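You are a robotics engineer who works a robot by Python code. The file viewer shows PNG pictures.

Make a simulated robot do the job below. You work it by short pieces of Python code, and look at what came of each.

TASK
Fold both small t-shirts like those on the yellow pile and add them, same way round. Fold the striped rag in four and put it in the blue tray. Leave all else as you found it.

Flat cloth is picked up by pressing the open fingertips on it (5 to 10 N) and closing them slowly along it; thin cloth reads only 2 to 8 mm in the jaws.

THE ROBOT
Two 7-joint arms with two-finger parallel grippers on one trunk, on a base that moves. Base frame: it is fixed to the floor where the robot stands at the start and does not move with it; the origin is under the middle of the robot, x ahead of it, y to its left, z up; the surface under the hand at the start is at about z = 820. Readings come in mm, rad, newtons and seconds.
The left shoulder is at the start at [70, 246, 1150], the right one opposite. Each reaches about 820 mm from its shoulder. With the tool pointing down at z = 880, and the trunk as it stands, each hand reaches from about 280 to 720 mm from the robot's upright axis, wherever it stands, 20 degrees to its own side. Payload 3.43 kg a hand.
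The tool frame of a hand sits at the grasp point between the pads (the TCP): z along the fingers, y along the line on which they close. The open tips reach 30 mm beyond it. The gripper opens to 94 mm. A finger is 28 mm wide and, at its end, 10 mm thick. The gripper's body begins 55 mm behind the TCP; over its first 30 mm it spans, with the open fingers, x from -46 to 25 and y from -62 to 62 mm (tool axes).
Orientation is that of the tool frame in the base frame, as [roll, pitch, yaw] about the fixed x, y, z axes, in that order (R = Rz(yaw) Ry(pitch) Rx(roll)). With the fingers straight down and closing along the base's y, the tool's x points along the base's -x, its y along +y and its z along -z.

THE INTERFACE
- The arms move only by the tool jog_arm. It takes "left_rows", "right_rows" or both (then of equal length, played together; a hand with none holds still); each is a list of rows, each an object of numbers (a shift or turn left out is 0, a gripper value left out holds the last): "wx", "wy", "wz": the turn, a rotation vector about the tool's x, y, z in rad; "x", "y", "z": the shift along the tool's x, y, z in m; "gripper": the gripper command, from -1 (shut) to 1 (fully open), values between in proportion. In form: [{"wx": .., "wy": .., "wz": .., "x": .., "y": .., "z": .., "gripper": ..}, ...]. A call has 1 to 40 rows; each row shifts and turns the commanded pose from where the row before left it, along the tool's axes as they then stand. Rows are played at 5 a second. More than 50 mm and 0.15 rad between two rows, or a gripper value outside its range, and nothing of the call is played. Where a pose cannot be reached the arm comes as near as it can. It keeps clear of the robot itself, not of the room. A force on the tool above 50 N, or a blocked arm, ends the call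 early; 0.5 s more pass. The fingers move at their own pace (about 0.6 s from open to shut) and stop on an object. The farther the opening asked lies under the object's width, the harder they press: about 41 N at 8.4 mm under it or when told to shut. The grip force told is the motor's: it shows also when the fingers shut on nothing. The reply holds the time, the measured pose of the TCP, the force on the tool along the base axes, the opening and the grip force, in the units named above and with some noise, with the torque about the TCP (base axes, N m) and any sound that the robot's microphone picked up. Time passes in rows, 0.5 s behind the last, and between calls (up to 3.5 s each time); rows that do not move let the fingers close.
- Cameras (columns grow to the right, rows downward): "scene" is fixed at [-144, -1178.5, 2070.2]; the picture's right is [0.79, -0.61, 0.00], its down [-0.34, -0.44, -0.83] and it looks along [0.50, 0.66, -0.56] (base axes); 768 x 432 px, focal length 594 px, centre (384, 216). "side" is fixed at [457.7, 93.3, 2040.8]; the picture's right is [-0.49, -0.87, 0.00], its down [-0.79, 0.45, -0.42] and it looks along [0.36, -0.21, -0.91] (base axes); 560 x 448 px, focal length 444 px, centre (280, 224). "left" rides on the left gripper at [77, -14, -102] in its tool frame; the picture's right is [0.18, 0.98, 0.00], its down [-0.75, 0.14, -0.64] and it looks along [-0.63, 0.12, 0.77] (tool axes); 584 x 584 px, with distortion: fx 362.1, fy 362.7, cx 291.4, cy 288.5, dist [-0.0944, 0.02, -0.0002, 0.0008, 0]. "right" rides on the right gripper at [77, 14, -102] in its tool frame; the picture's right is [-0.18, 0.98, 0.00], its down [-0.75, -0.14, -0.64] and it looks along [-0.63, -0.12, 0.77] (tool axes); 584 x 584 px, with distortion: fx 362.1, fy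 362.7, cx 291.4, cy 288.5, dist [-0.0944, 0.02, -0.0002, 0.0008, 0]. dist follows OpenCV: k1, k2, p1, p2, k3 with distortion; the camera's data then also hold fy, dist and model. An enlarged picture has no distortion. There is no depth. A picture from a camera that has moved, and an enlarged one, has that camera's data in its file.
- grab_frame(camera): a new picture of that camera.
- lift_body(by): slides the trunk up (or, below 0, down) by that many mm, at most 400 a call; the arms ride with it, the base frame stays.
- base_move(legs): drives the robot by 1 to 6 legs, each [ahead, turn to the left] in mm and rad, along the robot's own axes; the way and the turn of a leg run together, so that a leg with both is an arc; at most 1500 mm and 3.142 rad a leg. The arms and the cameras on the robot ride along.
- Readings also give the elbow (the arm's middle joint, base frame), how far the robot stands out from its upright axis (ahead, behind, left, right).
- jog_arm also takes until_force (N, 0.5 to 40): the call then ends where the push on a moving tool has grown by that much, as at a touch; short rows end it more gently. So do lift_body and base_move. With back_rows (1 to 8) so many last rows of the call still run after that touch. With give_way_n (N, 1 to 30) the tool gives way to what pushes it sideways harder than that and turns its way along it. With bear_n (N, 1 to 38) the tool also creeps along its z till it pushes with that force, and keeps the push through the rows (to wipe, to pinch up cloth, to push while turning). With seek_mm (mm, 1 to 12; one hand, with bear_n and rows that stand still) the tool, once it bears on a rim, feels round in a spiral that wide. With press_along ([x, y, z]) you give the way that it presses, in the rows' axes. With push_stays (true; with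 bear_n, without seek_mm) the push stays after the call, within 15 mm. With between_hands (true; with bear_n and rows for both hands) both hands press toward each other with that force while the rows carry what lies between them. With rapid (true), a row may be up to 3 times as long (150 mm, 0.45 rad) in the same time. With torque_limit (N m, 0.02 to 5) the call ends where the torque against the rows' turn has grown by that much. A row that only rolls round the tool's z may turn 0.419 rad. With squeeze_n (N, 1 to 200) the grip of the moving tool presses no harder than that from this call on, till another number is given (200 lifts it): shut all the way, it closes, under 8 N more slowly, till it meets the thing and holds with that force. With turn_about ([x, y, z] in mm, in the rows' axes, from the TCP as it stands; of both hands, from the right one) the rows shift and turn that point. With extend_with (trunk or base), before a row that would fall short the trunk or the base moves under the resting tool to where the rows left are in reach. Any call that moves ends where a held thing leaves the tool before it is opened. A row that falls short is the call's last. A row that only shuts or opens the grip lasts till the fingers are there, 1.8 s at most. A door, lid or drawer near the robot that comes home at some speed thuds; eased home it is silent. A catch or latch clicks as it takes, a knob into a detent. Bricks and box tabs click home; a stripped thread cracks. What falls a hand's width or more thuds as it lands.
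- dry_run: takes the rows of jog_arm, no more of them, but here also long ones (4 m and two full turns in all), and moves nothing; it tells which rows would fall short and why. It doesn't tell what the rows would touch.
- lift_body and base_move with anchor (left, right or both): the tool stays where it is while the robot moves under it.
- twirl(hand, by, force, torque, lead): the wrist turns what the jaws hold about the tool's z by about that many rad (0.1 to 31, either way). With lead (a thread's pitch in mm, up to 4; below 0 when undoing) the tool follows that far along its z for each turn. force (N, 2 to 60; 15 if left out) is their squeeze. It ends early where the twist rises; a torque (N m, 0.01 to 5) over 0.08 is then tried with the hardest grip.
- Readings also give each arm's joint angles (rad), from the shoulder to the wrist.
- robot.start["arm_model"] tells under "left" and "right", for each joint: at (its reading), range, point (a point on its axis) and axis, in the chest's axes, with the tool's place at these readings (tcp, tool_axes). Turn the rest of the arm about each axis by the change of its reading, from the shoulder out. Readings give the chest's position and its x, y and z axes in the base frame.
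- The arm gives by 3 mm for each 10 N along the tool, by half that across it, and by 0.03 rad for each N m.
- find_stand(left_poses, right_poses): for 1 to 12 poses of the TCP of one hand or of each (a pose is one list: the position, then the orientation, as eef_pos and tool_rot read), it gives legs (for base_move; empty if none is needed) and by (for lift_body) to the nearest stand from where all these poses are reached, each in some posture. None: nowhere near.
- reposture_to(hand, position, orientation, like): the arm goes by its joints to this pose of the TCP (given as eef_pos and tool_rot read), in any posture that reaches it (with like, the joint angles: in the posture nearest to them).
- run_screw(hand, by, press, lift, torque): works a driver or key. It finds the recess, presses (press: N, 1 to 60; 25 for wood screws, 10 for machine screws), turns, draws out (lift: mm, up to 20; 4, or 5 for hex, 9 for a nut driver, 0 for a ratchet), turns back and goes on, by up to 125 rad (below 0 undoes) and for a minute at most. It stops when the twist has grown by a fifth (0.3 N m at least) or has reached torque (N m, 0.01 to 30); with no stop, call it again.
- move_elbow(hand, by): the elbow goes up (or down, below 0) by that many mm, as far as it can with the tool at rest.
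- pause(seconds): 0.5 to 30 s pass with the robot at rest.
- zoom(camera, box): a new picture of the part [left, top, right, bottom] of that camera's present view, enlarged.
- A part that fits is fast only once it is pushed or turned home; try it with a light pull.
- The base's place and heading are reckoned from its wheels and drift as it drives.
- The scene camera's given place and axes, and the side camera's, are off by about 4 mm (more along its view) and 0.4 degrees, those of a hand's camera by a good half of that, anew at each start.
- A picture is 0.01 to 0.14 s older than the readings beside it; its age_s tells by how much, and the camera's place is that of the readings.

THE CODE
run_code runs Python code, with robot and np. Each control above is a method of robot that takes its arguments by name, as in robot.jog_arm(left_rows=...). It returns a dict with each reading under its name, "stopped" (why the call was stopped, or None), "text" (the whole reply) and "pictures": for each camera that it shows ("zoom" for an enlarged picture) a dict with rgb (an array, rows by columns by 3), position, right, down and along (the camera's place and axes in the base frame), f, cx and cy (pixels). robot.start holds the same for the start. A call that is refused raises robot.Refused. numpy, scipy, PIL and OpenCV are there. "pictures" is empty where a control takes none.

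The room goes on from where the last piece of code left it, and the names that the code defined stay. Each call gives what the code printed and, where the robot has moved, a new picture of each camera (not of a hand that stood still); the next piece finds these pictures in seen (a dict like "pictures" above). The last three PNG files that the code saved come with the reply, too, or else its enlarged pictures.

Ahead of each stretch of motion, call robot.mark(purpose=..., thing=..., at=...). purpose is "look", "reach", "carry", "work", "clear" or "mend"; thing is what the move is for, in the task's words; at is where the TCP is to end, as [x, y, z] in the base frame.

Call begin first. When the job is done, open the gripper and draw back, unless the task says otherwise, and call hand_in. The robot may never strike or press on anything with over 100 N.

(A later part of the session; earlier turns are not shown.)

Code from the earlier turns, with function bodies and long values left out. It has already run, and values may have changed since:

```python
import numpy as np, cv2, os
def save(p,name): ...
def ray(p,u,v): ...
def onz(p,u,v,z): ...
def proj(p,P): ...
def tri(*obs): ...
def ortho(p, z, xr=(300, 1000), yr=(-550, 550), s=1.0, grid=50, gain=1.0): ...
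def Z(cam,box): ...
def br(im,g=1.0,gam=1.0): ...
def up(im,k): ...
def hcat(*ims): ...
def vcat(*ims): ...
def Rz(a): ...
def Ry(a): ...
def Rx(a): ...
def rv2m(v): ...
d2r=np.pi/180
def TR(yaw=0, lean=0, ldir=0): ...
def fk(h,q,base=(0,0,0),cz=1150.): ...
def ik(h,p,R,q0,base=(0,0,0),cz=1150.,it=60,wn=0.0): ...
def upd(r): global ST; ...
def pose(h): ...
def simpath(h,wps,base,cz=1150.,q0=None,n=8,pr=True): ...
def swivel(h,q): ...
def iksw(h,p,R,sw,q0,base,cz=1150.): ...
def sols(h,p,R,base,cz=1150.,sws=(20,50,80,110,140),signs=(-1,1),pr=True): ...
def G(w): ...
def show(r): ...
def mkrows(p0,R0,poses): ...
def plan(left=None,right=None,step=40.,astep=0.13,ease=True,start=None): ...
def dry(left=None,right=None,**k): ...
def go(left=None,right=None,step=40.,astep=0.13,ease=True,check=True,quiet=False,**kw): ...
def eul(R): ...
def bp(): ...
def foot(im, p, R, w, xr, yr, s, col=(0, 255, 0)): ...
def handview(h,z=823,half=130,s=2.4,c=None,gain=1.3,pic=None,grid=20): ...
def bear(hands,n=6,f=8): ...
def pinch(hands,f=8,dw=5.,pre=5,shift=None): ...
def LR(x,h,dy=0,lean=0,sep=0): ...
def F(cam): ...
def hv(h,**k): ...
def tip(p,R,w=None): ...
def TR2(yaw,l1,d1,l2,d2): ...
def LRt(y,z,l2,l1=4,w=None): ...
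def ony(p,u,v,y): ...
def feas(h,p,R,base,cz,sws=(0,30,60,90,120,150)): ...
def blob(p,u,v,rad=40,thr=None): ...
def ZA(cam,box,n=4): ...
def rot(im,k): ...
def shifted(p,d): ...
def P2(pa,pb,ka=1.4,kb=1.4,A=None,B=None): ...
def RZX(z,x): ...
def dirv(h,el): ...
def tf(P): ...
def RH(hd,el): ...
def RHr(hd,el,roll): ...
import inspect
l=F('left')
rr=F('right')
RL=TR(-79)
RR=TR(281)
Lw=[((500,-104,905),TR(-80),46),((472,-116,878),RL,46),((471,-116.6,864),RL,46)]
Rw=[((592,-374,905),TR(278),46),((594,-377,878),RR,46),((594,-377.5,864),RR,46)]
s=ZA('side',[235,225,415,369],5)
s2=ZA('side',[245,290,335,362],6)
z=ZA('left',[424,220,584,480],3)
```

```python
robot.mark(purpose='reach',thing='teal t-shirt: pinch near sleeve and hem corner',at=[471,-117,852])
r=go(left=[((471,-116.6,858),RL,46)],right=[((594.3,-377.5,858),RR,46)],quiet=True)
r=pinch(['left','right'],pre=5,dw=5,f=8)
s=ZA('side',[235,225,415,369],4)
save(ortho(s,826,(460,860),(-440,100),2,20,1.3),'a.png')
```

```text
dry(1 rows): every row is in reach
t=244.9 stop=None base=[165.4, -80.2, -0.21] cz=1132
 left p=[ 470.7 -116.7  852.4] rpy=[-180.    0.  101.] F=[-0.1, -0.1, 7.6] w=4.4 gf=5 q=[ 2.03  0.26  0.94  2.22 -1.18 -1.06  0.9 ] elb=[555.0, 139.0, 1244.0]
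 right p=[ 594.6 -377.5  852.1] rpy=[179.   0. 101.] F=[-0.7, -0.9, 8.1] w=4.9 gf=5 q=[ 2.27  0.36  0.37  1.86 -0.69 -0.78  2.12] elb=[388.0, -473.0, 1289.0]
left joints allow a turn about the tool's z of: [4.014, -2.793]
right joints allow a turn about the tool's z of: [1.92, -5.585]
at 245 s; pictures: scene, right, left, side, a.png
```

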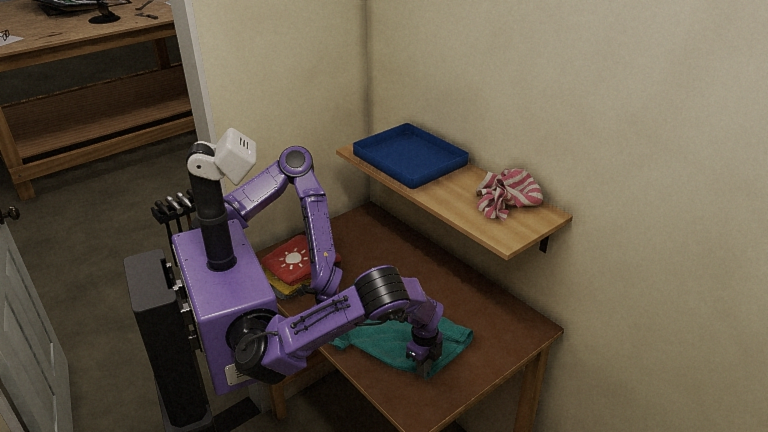

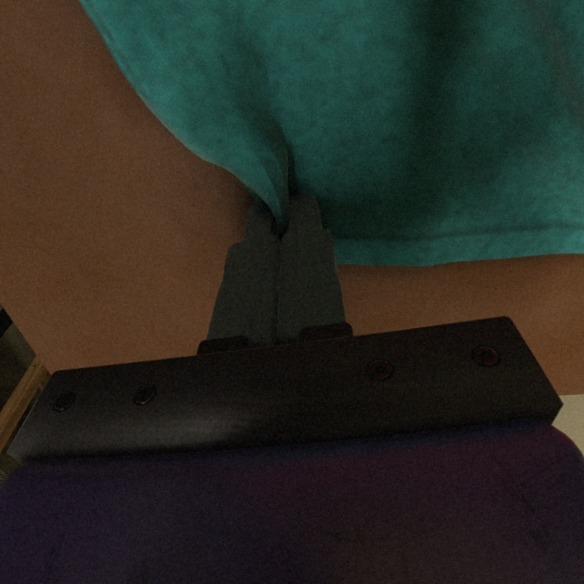

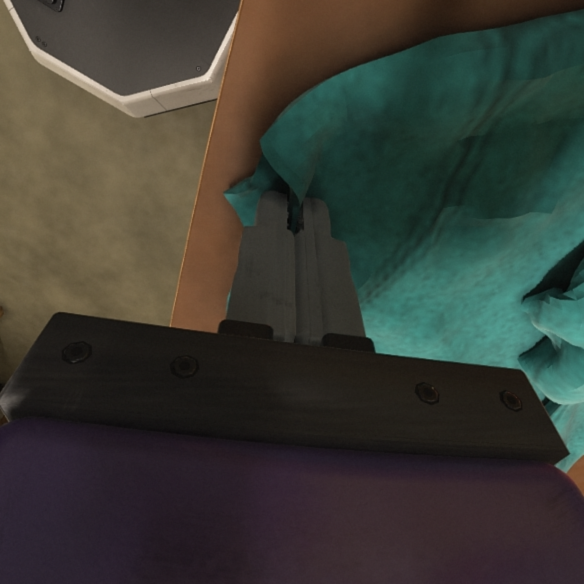

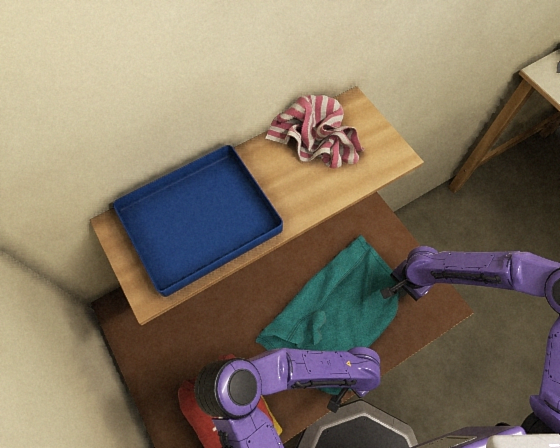

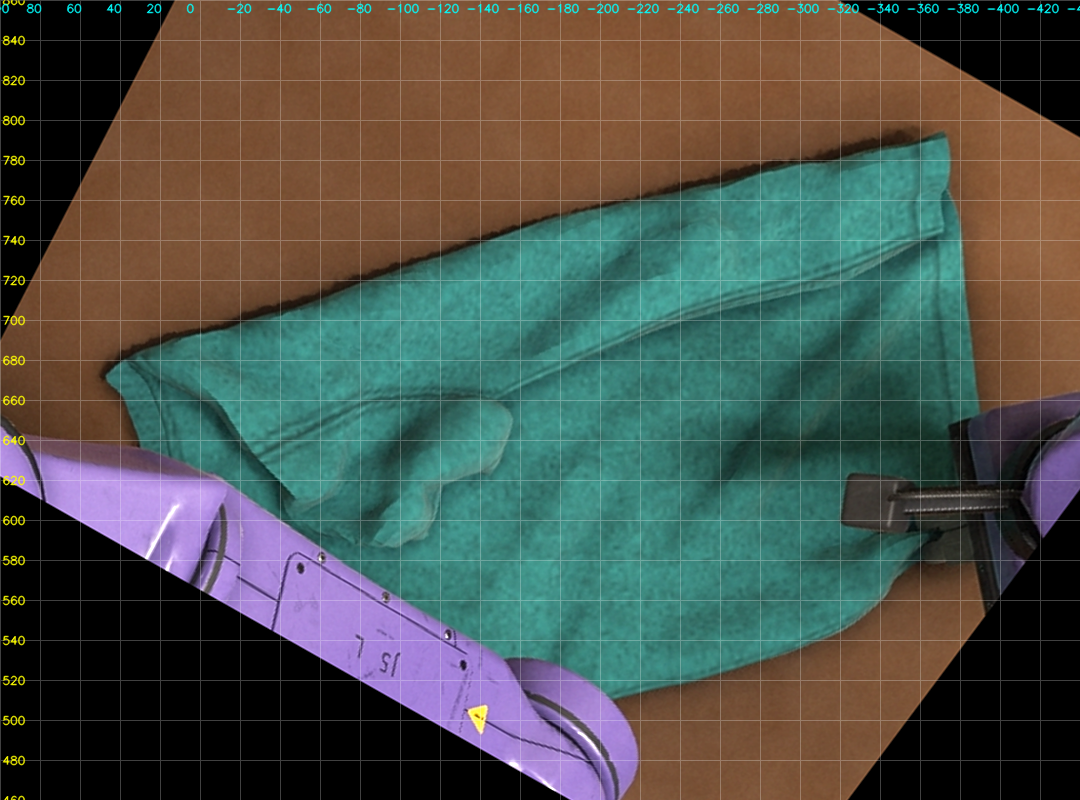

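```python
robot.mark(purpose='work',thing='teal t-shirt: fold the near side in',at=[635,-75,885])
h_=14.5*d2r;n_=np.array([np.cos(h_),np.sin(h_),0]);a_=np.array([-np.sin(h_),np.cos(h_),0])
def NP(n,s,z): return n_*n+a_*s+np.array([0,0,z])
pl=pose('left')[0];pr=pose('right')[0]
sl=pl@a_;sr=pr@a_;print(pl@n_,sl,pr@n_,sr)
Lp=[(428,838,0),(440,862,3),(470,884,10),(509,892,18),(548,882,27),(576,862,35)]
Rp=[(481,830,0),(484,838,3),(491,845,9),(501,848,16),(511,846,23),(519,841,30)]
Lw=[tip(NP(n,sl,z),TR(-79+6*i/5,le,194.5),0) for i,(n,z,le) in enumerate(Lp)]
Rw=[tip(NP(n,sr,z),TR(281+6*i/5,le,194.5),0) for i,(n,z,le) in enumerate(Rp)]
r=go(left=Lw,right=Rw,step=16,astep=0.08)
s=ZA('side',[235,225,415,369],4)
save(ortho(s,830,(460,860),(-440,100),2,20,1.3),'a.png')
```

```text
426.48774785282194 -230.83669754055077 481.1421354382713 -514.3516846535066
dry(15 rows): every row is in reach
t=248.4 stop=None base=[165.4, -80.2, -0.21] cz=1133
 left p=[633.2 -74.6 882.6] rpy=[-145.   -2.  107.] F=[-0.4, 0.5, -0.2] w=4.4 gf=5 q=[ 1.75  0.53  1.06  1.49 -0.27 -1.64  0.12] elb=[568.0, 212.0, 1164.0]
 right p=[ 646.1 -364.2  862.7] rpy=[-150.   -1.  106.] F=[0.4, -1.7, 0.1] w=4.8 gf=5 q=[ 1.9   0.07  0.48  1.09 -0.03 -1.78  2.1 ] elb=[459.0, -402.0, 1203.0]
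left joints allow a turn about the tool's z of: [4.014, -3.665]
right joints allow a turn about the tool's z of: [1.222, -5.934]
at 249 s; pictures: scene, right, left, side, a.png
```

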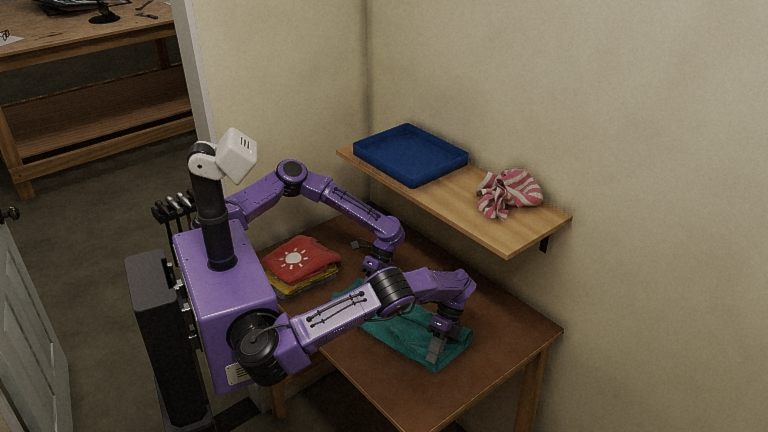

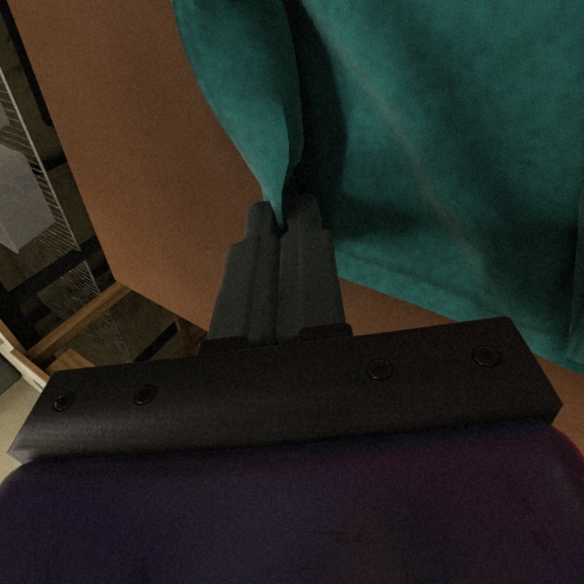

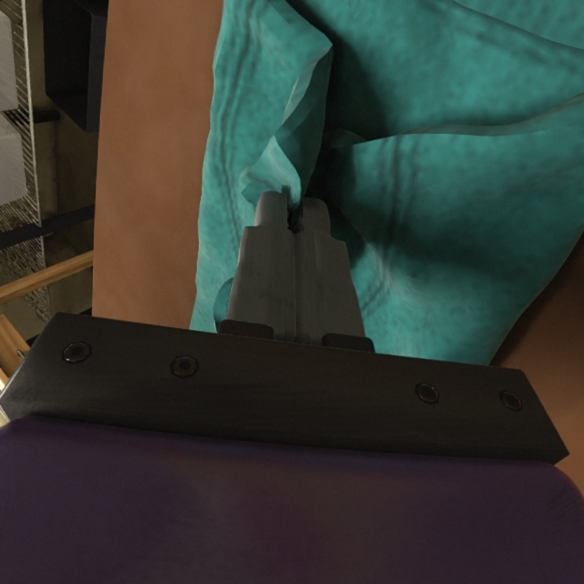

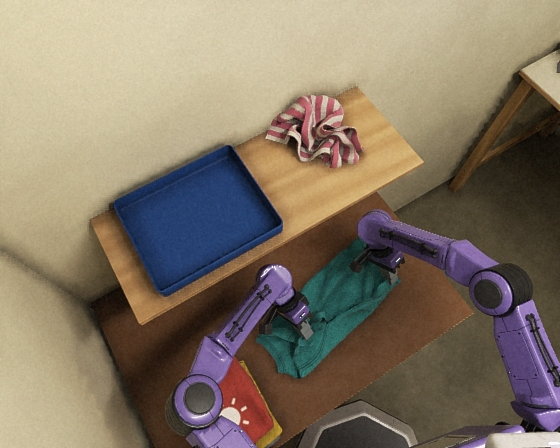

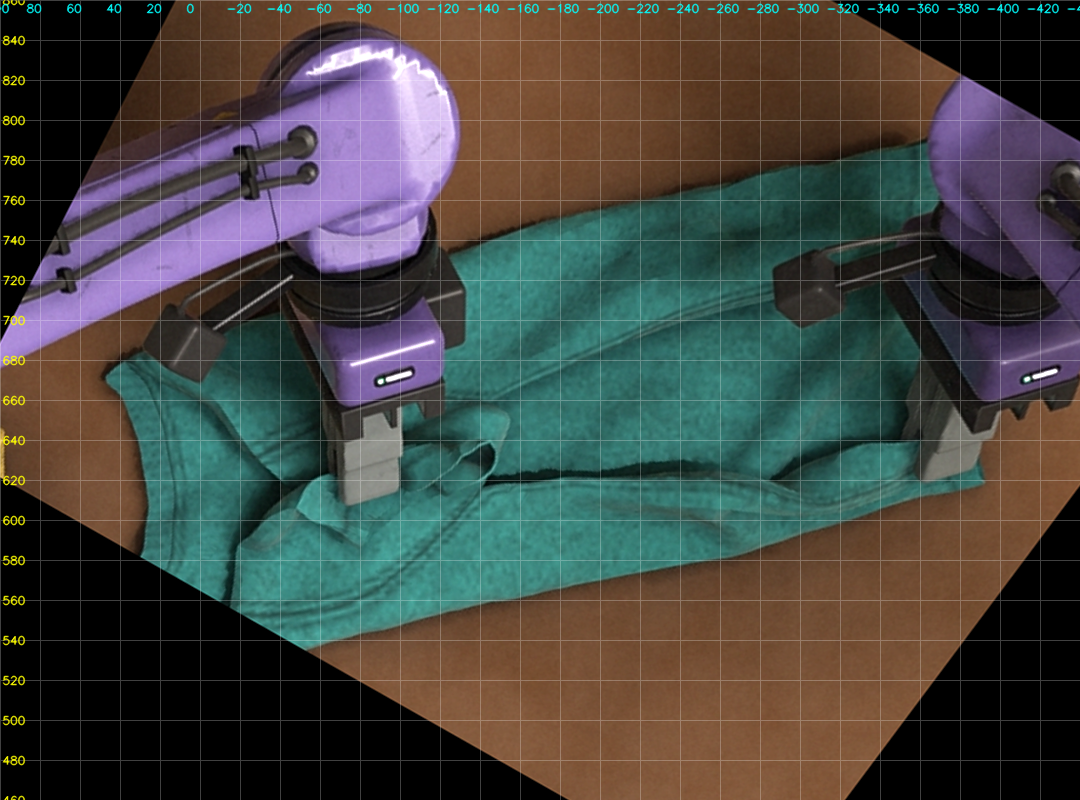

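```python
robot.mark(purpose='clear',thing='teal t-shirt: release the near flap',at=[690,-90,945])
RLe=TR(-73,35,194.5);RRe=TR(287,30,194.5)
Lw=[tip(NP(579,sl,864),RLe,28),tip(NP(584,sl,864),RLe,28),tip(NP(620,sl,863),RLe,28),tip(NP(655,sl,864),TR(-73,30,194.5),28),tip(NP(668,sl-8,895),TR(-76,16,194.5),34),((690,-100,955),TR(-85,3,194.5),40)]
Rw=[tip(NP(521,sr,843),RRe,24),tip(NP(525,sr,843),RRe,24),tip(NP(555,sr,842),RRe,24),tip(NP(585,sr,845),TR(287,26,194.5),24),tip(NP(596,sr,875),TR(290,14,194.5),30),((690,-385,945),TR(300,3,194.5),40)]
r=go(left=Lw,right=Rw,step=18,astep=0.1)
s=ZA('side',[235,225,415,389],4)
save(ortho(s,830,(460,860),(-440,100),2,20,1.3),'a.png')
```

```text
dry(12 rows): every row is in reach
t=251.5 stop=None base=[165.4, -80.2, -0.21] cz=1133
 left p=[689.  -99.7 956.3] rpy=[-177.    1.   95.] F=[-0.2, 0.4, -0.5] w=40.1 gf=0 q=[ 2.01  0.45  1.05  1.6  -0.68 -1.51  0.14] elb=[555.0, 193.0, 1235.0]
 right p=[ 690.2 -385.3  945.3] rpy=[-177.   -1.  120.] F=[-0.2, -0.1, -0.1] w=39.7 gf=0 q=[ 2.2   0.31  0.55  1.4  -0.35 -1.31  1.73] elb=[405.0, -458.0, 1278.0]
left joints allow a turn about the tool's z of: [3.84, -3.665]
right joints allow a turn about the tool's z of: [1.92, -5.76]
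at 251 s; pictures: scene, right, left, side, a.png
```

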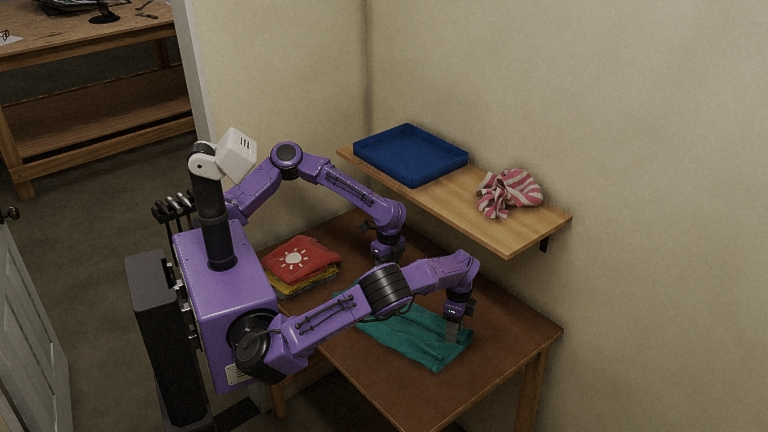

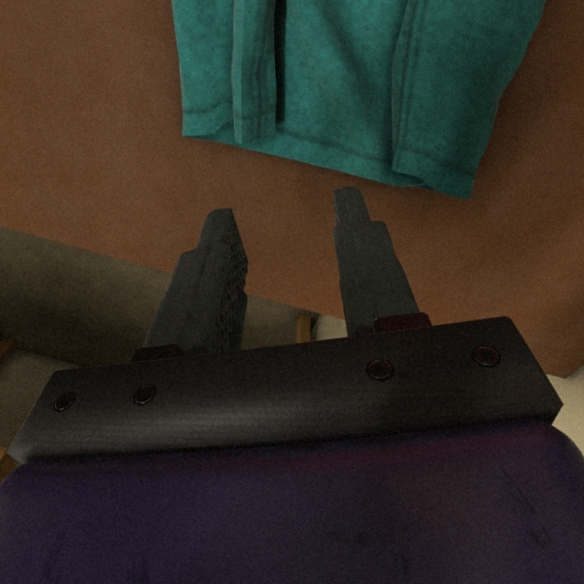

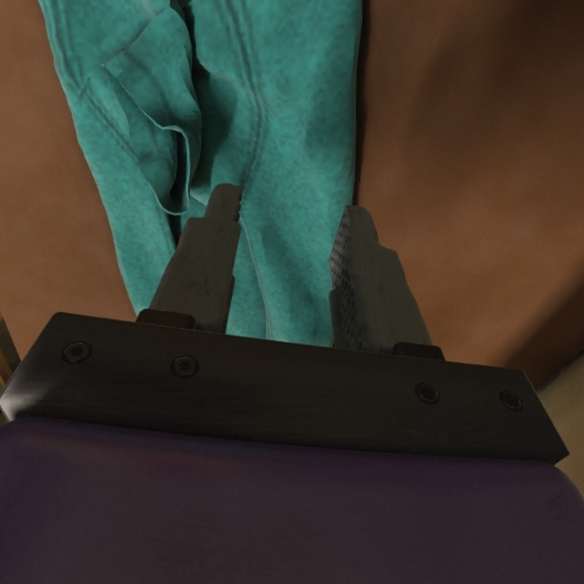

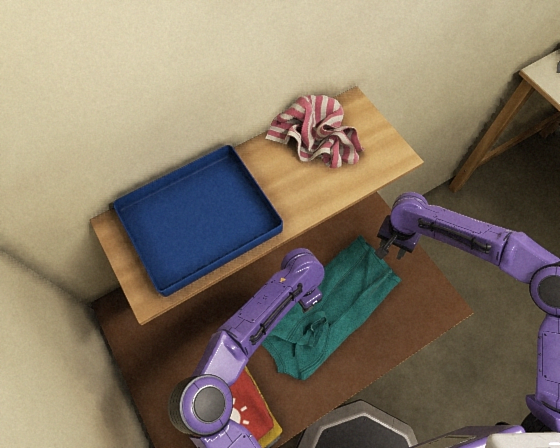

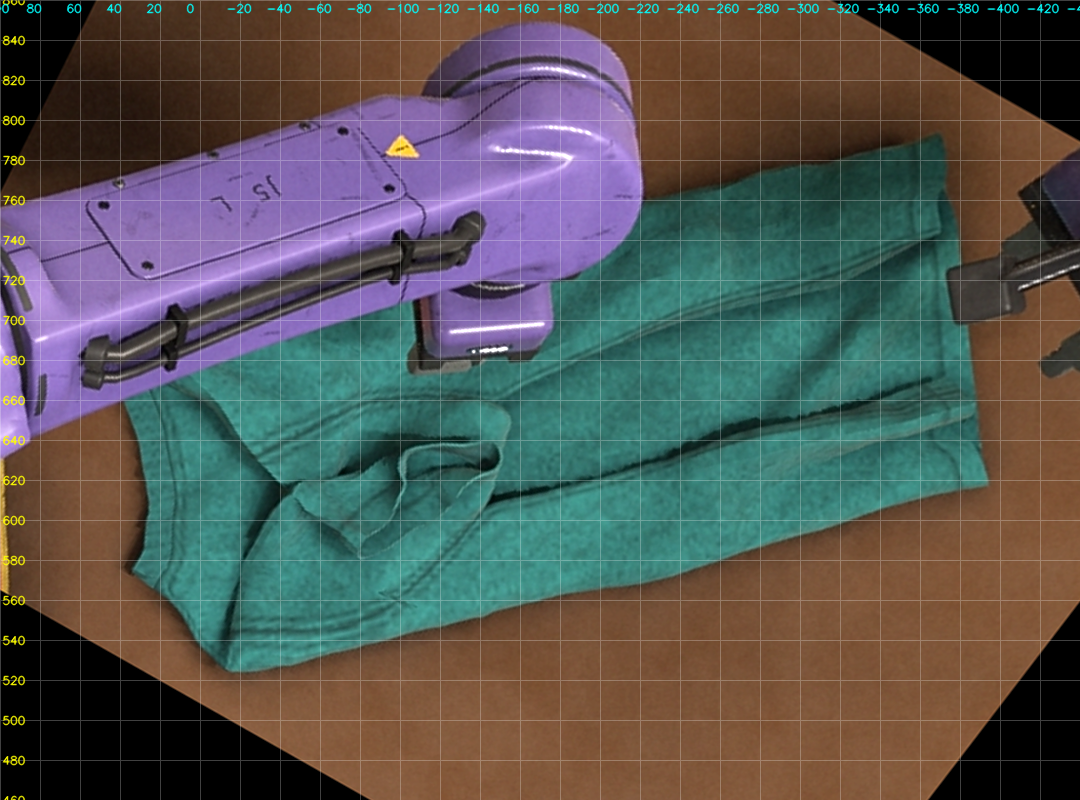

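```python
zl=ZA('left',[40,0,280,240],3);save(np.clip(zl['rgb']*1.4,0,255).astype(np.uint8),'a.png')
zs=ZA('side',[275,300,355,364],8);save(np.clip(zs['rgb']*1.5,0,255).astype(np.uint8),'b.png')
```

```text
at 251 s; pictures: a.png, b.png
```

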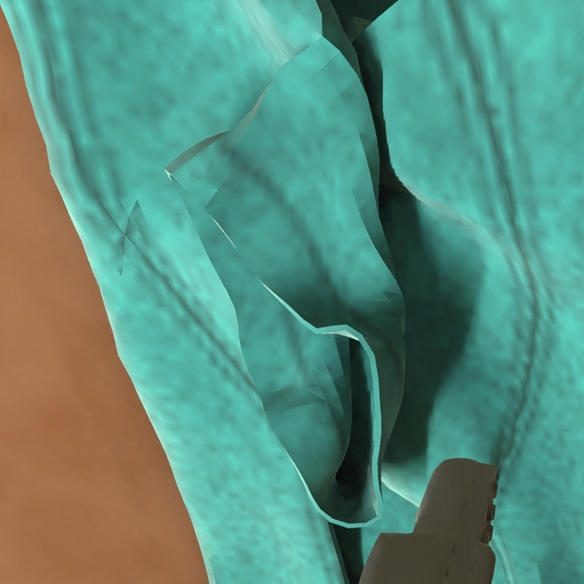

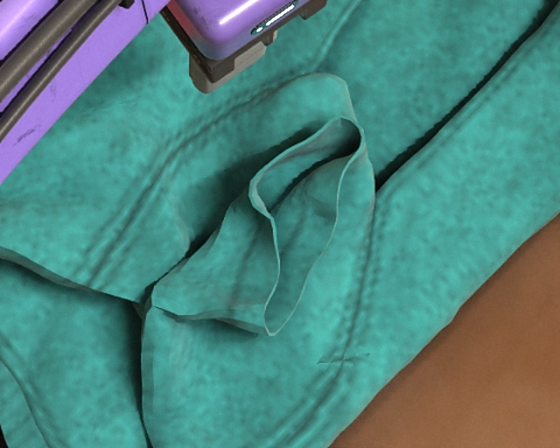

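```python
for nm,a,b in [('tip',(167,173),(272,334)),('cuff kink',(352,330),(252,190)),('cuff low corner',(376,518),(355,122)),('top fold',(320,37),(152,300)),('kink2',(320,330),(270,218))]:
    print(nm,tri((zl,*a),(zs,*b)))
print(zl['position'],zs['position'])
```

```text
tip (array([577.7, -74.9, 861. ]), [0.8, 0.8])
cuff kink (array([623.7, -92.4, 875.1]), [2.2, 2.2])
cuff low corner (array([ 629.3, -144. ,  862.4]), [0.1, 0.1])
top fold (array([610. , -42.2, 863.8]), [0.8, 0.8])
kink2 (array([613.5, -95.8, 867.1]), [0.4, 0.4])
[ 673.   -22.6 1059.2] [ 457.7   93.3 2040.8]
at 251 s; pictures: none, as the robot has not moved
```

```python
robot.mark(purpose='reach',thing='teal t-shirt: hem corners',at=[763,-339,853])
PL=NP(654,-519,0);PR=NP(520,-501,0);print(PL,PR)
b=bp();print(b)
b2=[b[0],b[1],-0.57]
RL=TR(-169);RR=TR(371)
import traceback
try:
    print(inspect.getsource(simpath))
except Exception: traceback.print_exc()
```

```text
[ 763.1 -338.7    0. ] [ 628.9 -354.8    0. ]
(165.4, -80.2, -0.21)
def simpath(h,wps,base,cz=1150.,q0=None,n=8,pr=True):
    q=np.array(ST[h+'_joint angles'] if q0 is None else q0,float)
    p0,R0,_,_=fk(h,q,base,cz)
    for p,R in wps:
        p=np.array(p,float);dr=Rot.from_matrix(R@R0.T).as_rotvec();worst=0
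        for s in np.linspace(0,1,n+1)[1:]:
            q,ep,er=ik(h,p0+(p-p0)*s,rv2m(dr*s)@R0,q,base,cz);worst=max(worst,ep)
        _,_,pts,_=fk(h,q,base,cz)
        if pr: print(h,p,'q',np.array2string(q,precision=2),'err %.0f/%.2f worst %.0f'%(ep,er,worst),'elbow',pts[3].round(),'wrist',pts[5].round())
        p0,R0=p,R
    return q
at 251 s; pictures: none, as the robot has not moved
```

```python
b2=(165.4,-80.2,-0.57)
ql=simpath('left',[((735,-105,905),TR(-147))],bp(),1133)
ql2=simpath('left',[((763,-339,900),RL),((763,-339,852),RL),((745,-260,955),TR(-168,12,190))],b2,1133,q0=ql)
qr=simpath('right',[((600,-400,925),RR)],bp(),1133)
qr2=simpath('right',[((600,-400,925),RR),((629,-355,852),RR),((610,-280,945),TR(372,12,190))],b2,1133,q0=qr)
for hd in (-0.05,-0.15):
    b3=(165.4,-80.2,hd);print(hd)
    simpath('left',[(NP(654,-359,975),TR(-166,12,194)),tip(NP(654,-270,915),TR(-164,20,284))[:2],tip(NP(654,-214,865),TR(-162,32,284))[:2]],b3,1133,q0=ql2)
    simpath('right',[(NP(520,-359,965),TR(374,12,194)),tip(NP(520,-280,910),TR(376,20,284))[:2],tip(NP(520,-232,865),TR(378,32,284))[:2]],b3,1133,q0=qr2)
```

```text
left [ 735. -105.  905.] q [ 1.73  0.42  1.24  1.4  -0.91 -1.6  -0.95] err 0/0.00 worst 0 elbow [ 572.  180. 1166.] wrist [ 735. -105. 1095.]
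left [ 763. -339.  900.] q [ 1.62  0.21  1.3   0.86 -0.85 -1.68 -1.23] err 0/0.00 worst 0 elbow [ 617.  -40. 1139.] wrist [ 763. -339. 1090.]
left [ 763. -339.  852.] q [ 1.54  0.18  1.28  0.81 -0.91 -1.59 -1.29] err 0/0.00 worst 0 elbow [ 613.  -47. 1115.] wrist [ 763. -339. 1042.]
left [ 745. -260.  955.] q [ 1.73  0.53  1.34  1.21 -0.61 -1.83 -1.15] err 0/0.00 worst 0 elbow [ 644.   51. 1167.] wrist [ 784. -253. 1141.]
right [ 600. -400.  925.] q [ 2.25  0.71  0.67  1.86 -0.79 -1.27  0.76] err 0/0.00 worst 0 elbow [ 336. -547. 1261.] wrist [ 600. -400. 1115.]
right [ 600. -400.  925.] q [ 1.99  0.19  0.94  1.41 -0.64 -1.37  0.59] err 0/0.00 worst 0 elbow [ 302. -498. 1235.] wrist [ 600. -400. 1115.]
right [ 629. -355.  852.] q [ 1.81  0.    0.92  1.22 -0.71 -1.28  0.6 ] err 0/0.00 worst 0 elbow [ 344. -460. 1186.] wrist [ 629. -355. 1042.]
right [ 610. -280.  945.] q [ 1.96 -0.17  1.01  1.12 -0.33 -1.72  0.8 ] err 0/0.00 worst 0 elbow [ 355. -406. 1225.] wrist [ 649. -273. 1131.]
-0.05
left [ 723.1 -183.8  975. ] q [ 1.67 -0.22  1.43  0.58 -0.51 -2.04 -1.36] err 0/0.00 worst 0 elbow [ 517.   56. 1157.] wrist [ 761. -174. 1161.]
left [698.3 -87.7 943.2] q [ 1.66  0.52  1.43  1.62 -1.06 -1.33 -1.36] err 0/0.00 worst 0 elbow [ 518.  267. 1153.] wrist [ 683.  -25. 1122.]
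left [682.9 -28.  890.4] q [ 1.47  0.83  1.46  1.83 -1.23 -1.02 -1.57] err 0/0.00 worst 0 elbow [ 473.  344. 1108.] wrist [ 659.   70. 1052.]
right [ 593.3 -217.4  965. ] q [ 2.28  0.42  0.81  1.84 -0.42 -1.47  1.08] err 0/0.00 worst 0 elbow [ 437. -440. 1296.] wrist [ 632. -208. 1151.]
right [ 571.1 -130.9  938.2] q [ 2.36 -0.04  0.85  1.85 -0.59 -1.35  1.43] err 0/0.00 worst 0 elbow [ 442. -307. 1323.] wrist [ 555.  -68. 1117.]
right [557.7 -79.  890.4] q [ 2.25 -0.39  0.83  1.62 -0.51 -1.49  1.55] err 0/0.00 worst 0 elbow [ 443. -210. 1281.] wrist [ 533.   19. 1052.]
-0.15
left [ 723.1 -183.8  975. ] q [ 1.7   0.03  1.41  0.88 -0.53 -1.96 -1.27] err 0/0.00 worst 0 elbow [ 553.   89. 1167.] wrist [ 761. -174. 1161.]
left [698.3 -87.7 943.2] q [ 1.66  0.69  1.44  1.74 -1.09 -1.34 -1.3 ] err 0/0.00 worst 0 elbow [ 535.  275. 1150.] wrist [ 683.  -25. 1122.]
left [682.9 -28.  890.4] q [ 1.46  1.    1.46  1.93 -1.27 -1.01 -1.52] err 0/0.00 worst 0 elbow [ 484.  350. 1110.] wrist [ 659.   70. 1052.]
right [ 593.3 -217.4  965. ] q [ 2.22  0.3   0.87  1.72 -0.38 -1.5   1.04] err 0/0.00 worst 0 elbow [ 423. -431. 1289.] wrist [ 632. -208. 1151.]
right [ 571.1 -130.9  938.2] q [ 2.33 -0.14  0.9   1.75 -0.58 -1.37  1.37] err 0/0.00 worst 0 elbow [ 424. -306. 1314.] wrist [ 555.  -68. 1117.]
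right [557.7 -79.  890.4] q [ 2.12 -0.4   0.93  1.52 -0.6  -1.65  1.61] err 0/0.00 worst 0 elbow [ 444. -235. 1253.] wrist [ 533.   19. 1052.]
at 251 s; pictures: none, as the robot has not moved
```

```python
r=go(left=[((735,-105,908),TR(-147),46)],right=[((600,-402,925),RR,46)],step=35,astep=0.14,quiet=True)
r=upd(robot.base_move(legs=[[0,-0.36]],anchor='right'));show(r)
r=go(left=[((755,-332,895),RL,46),((763,-338.7,875),RL,46)],right=[((618,-370,900),RR,46),((629,-355,875),RR,46)],step=30)
save(hcat(hv('left',z=828,gain=1.6),hv('right',z=828,gain=1.6)),'a.png')
```

```text
dry(10 rows): every row is in reach
t=258.1 stop=None base=[172.0, -82.6, -0.58] cz=1134
 left p=[ 686.7 -313.5  907.7] rpy=[-180.    0.   11.] F=[-0.5, 0.3, -0.5] w=46.9 gf=0 q=[ 1.73  0.42  1.25  1.4  -0.9  -1.6  -0.95] elb=[641.0, 12.0, 1168.0]
 right p=[ 594.2 -410.1  924.9] rpy=[ 180.   -0. -170.] F=[-1.0, -0.9, 0.5] w=44.6 gf=0 q=[ 1.99  0.19  0.94  1.41 -0.64 -1.37  0.59] elb=[296.0, -502.0, 1236.0]
dry(5 rows): every row is in reach
t=259.7 stop=None base=[172.0, -82.6, -0.58] cz=1134
 left p=[ 762.9 -338.3  874.4] rpy=[-180.    0.   11.] F=[-0.5, 0.4, 0.2] w=46.9 gf=0 q=[ 1.6   0.24  1.25  0.9  -0.87 -1.61 -1.25] elb=[624.0, -41.0, 1133.0]
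 right p=[ 629.1 -354.9  874.8] rpy=[ 180.   -0. -169.] F=[-0.5, -0.4, 0.4] w=44.6 gf=0 q=[ 1.85 -0.01  0.94  1.22 -0.67 -1.32  0.61] elb=[339.0, -459.0, 1198.0]
left joints allow a turn about the tool's z of: [1.745, -4.712]
right joints allow a turn about the tool's z of: [2.793, -3.84]
at 260 s; pictures: scene, right, left, side, a.png
```

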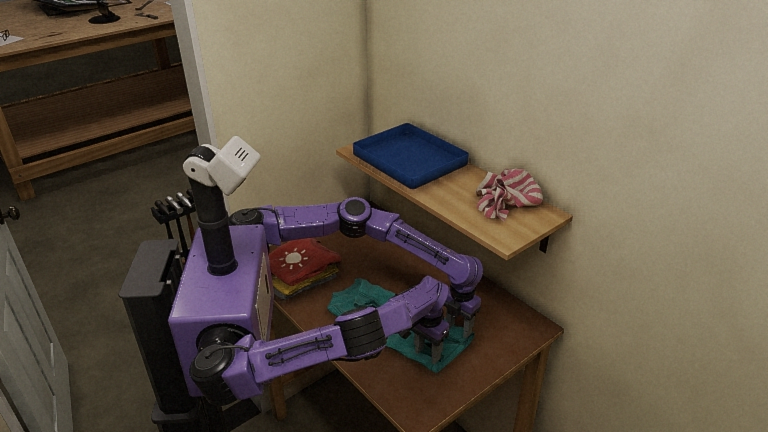

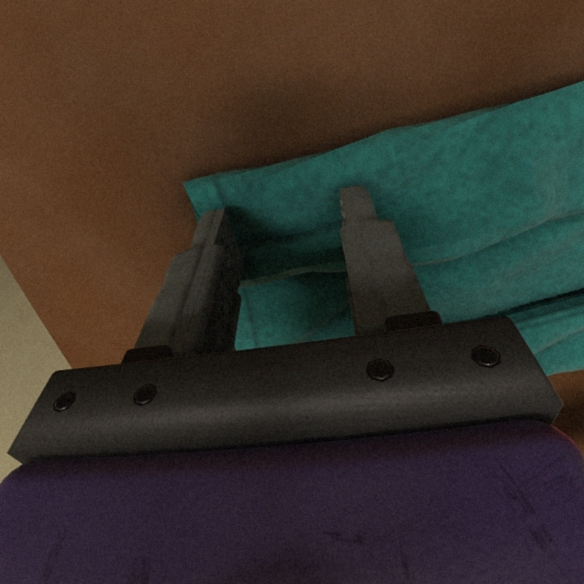

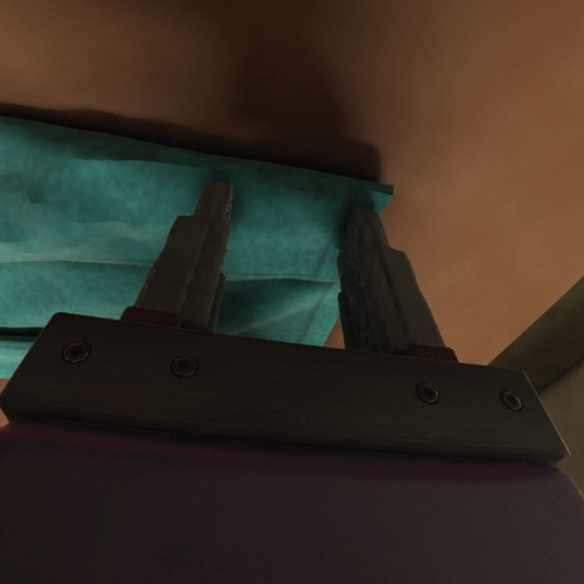

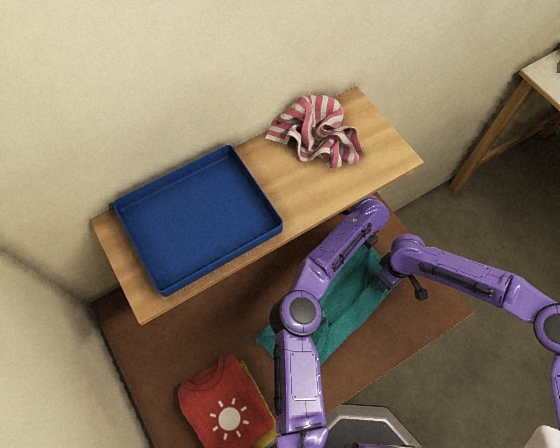

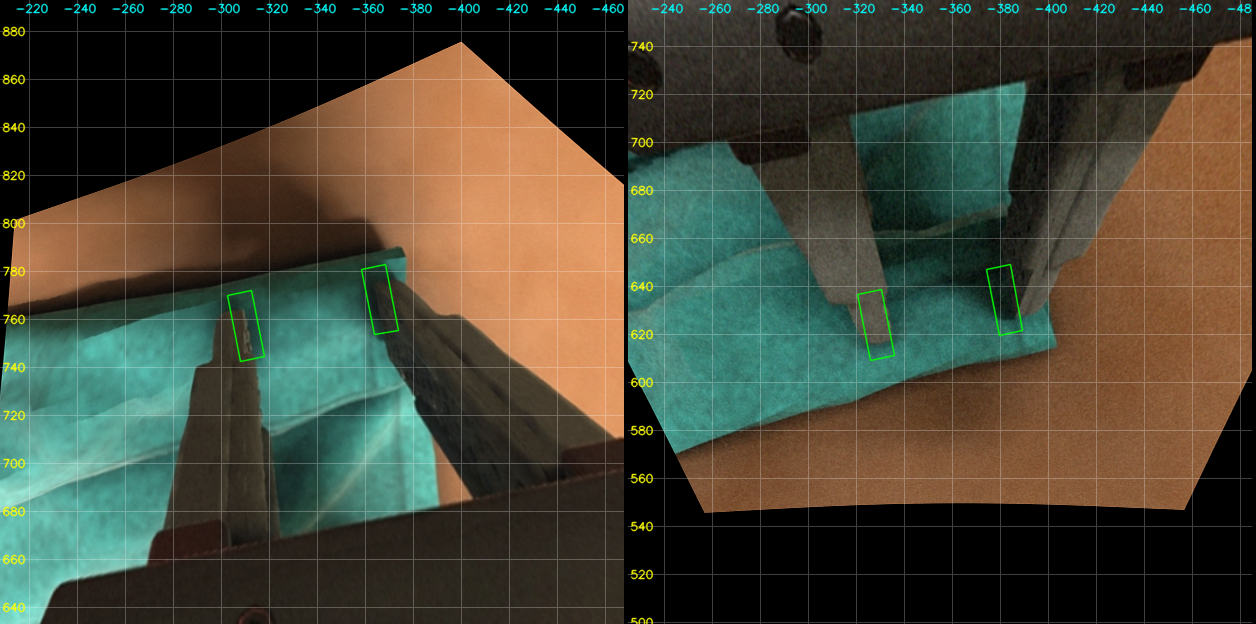

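```python
r=go(left=[((757,-342,861),RL,46)],right=[((624,-362,861),RR,46)],quiet=True,step=15)
r=pinch(['left','right'],pre=5,dw=5,f=8)
save(hcat(hv('left',z=828,gain=1.6),hv('right',z=828,gain=1.6)),'a.png')
s=ZA('side',[235,225,415,389],4)
save(ortho(s,828,(460,860),(-440,100),2,20,1.3),'b.png')
```

```text
dry(2 rows): every row is in reach
t=269.5 stop=None base=[172.0, -82.6, -0.58] cz=1131
 left p=[ 756.5 -341.9  855.3] rpy=[180.  -1.  11.] F=[-0.8, 2.3, 8.5] w=7.8 gf=16 q=[ 1.57  0.22  1.24  0.9  -0.9  -1.57 -1.25] elb=[621.1, -45.0, 1122.0]
 right p=[ 623.4 -361.2  854.4] rpy=[ 180.    1. -169.] F=[0.5, -1.1, 7.8] w=4.4 gf=41 q=[ 1.83  0.    0.91  1.24 -0.7  -1.26  0.58] elb=[338.0, -463.9, 1189.0]
left joints allow a turn about the tool's z of: [1.745, -4.712]
right joints allow a turn about the tool's z of: [2.793, -3.84]
at 270 s; pictures: scene, right, left, side, a.png, b.png
```

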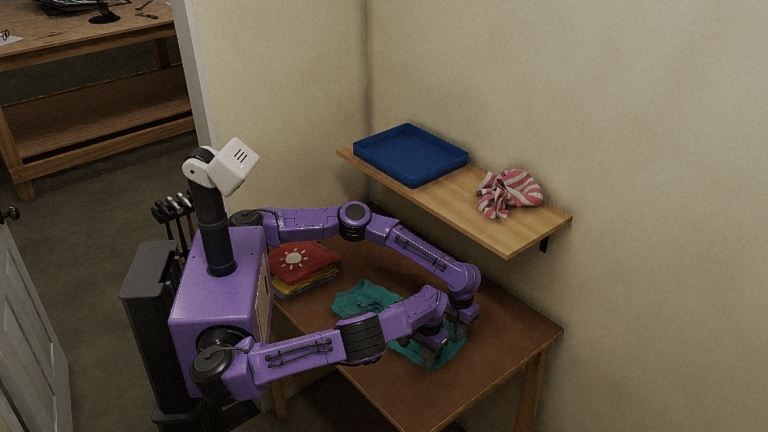

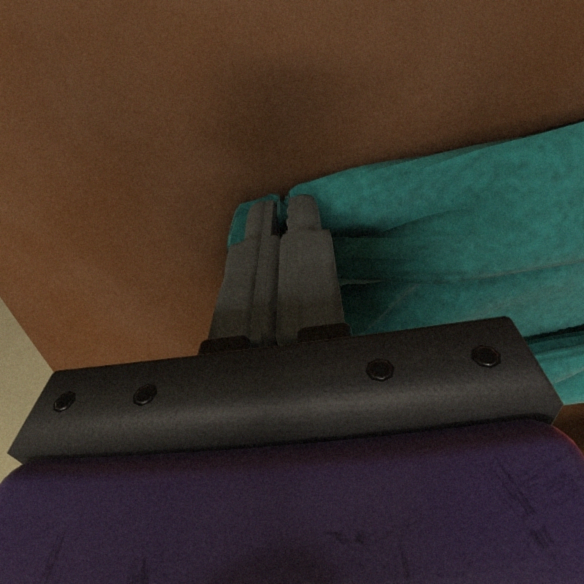

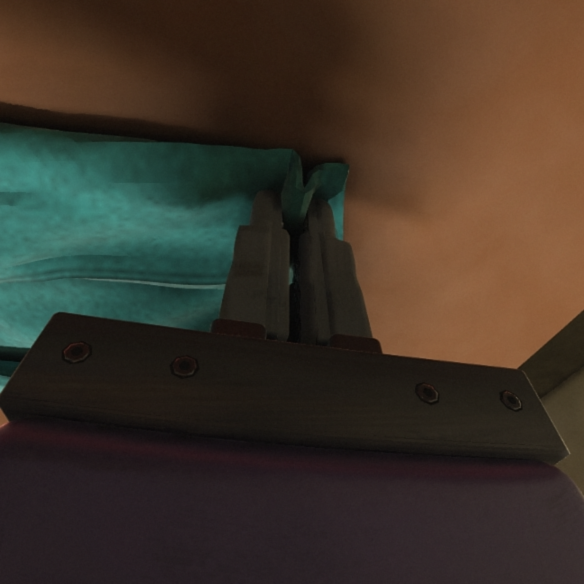

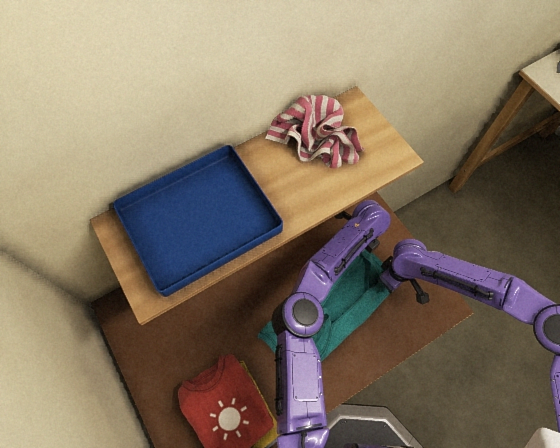

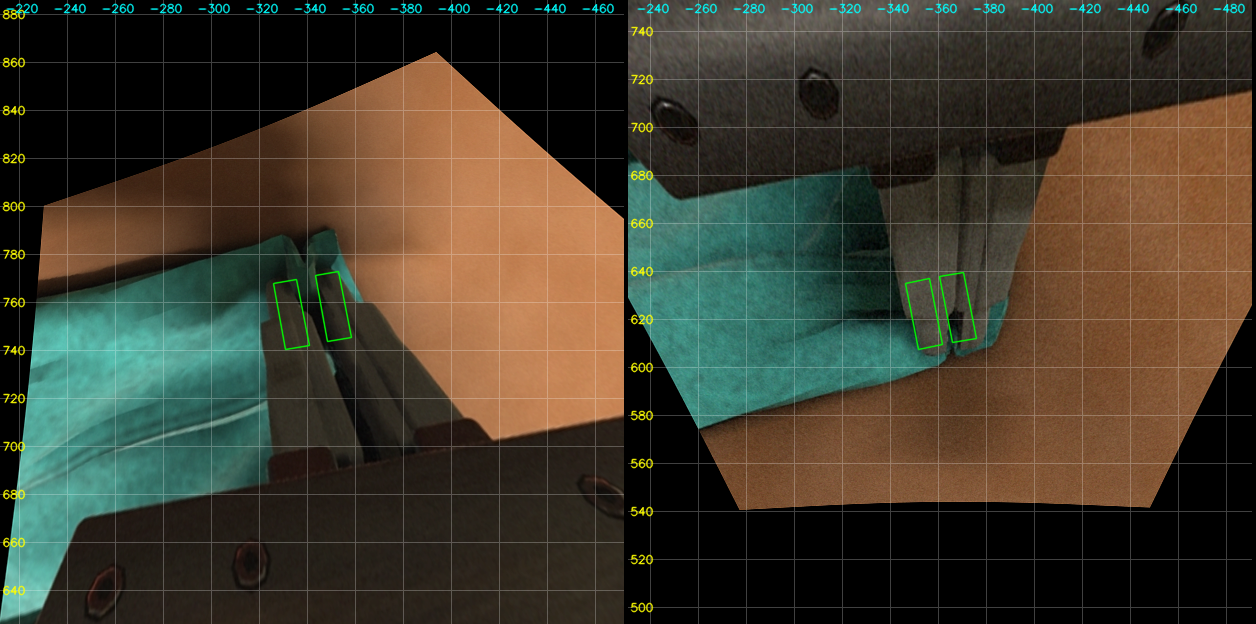

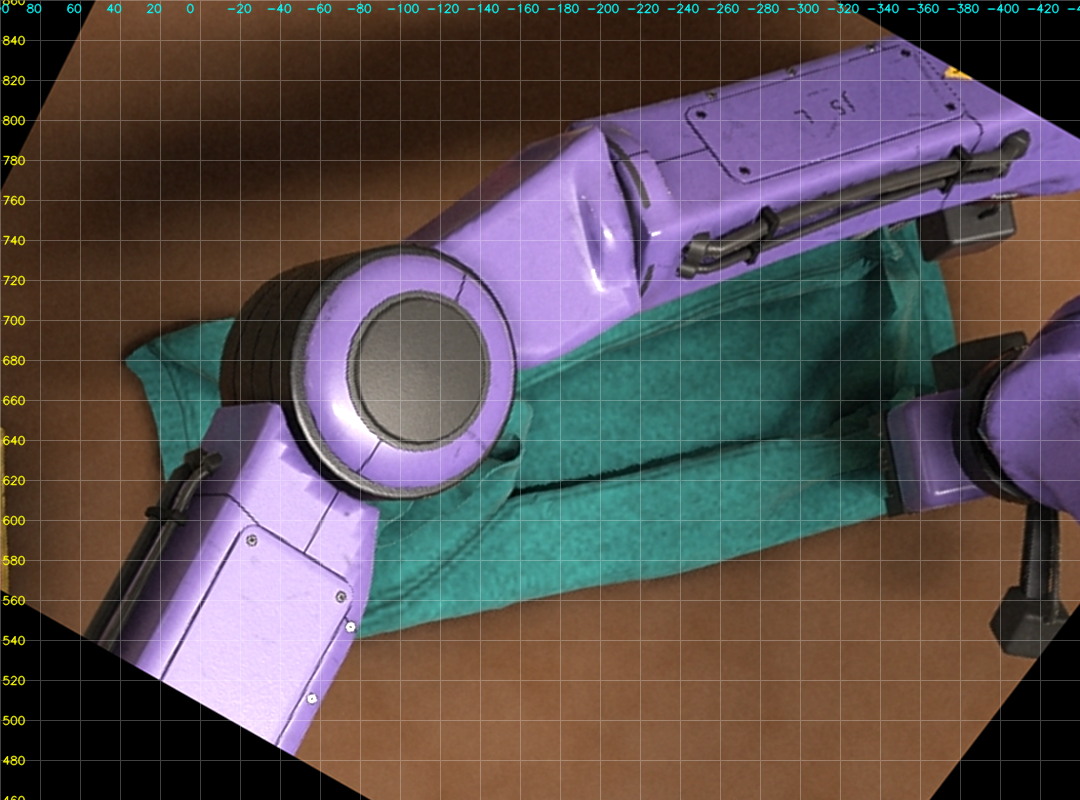

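```python
z=ZA('right',[210,150,370,310],6);save(np.clip(z['rgb']*2.6,0,255).astype(np.uint8),'a.png')
zs=ZA('scene',[405,325,475,375],8);save(np.clip(zs['rgb']*2,0,255).astype(np.uint8),'b.png')
z=ZA('left',[220,130,380,290],6);save(np.clip(z['rgb']*2.6,0,255).astype(np.uint8),'c.png')
```

```text
at 270 s; pictures: a.png, b.png, c.png
```

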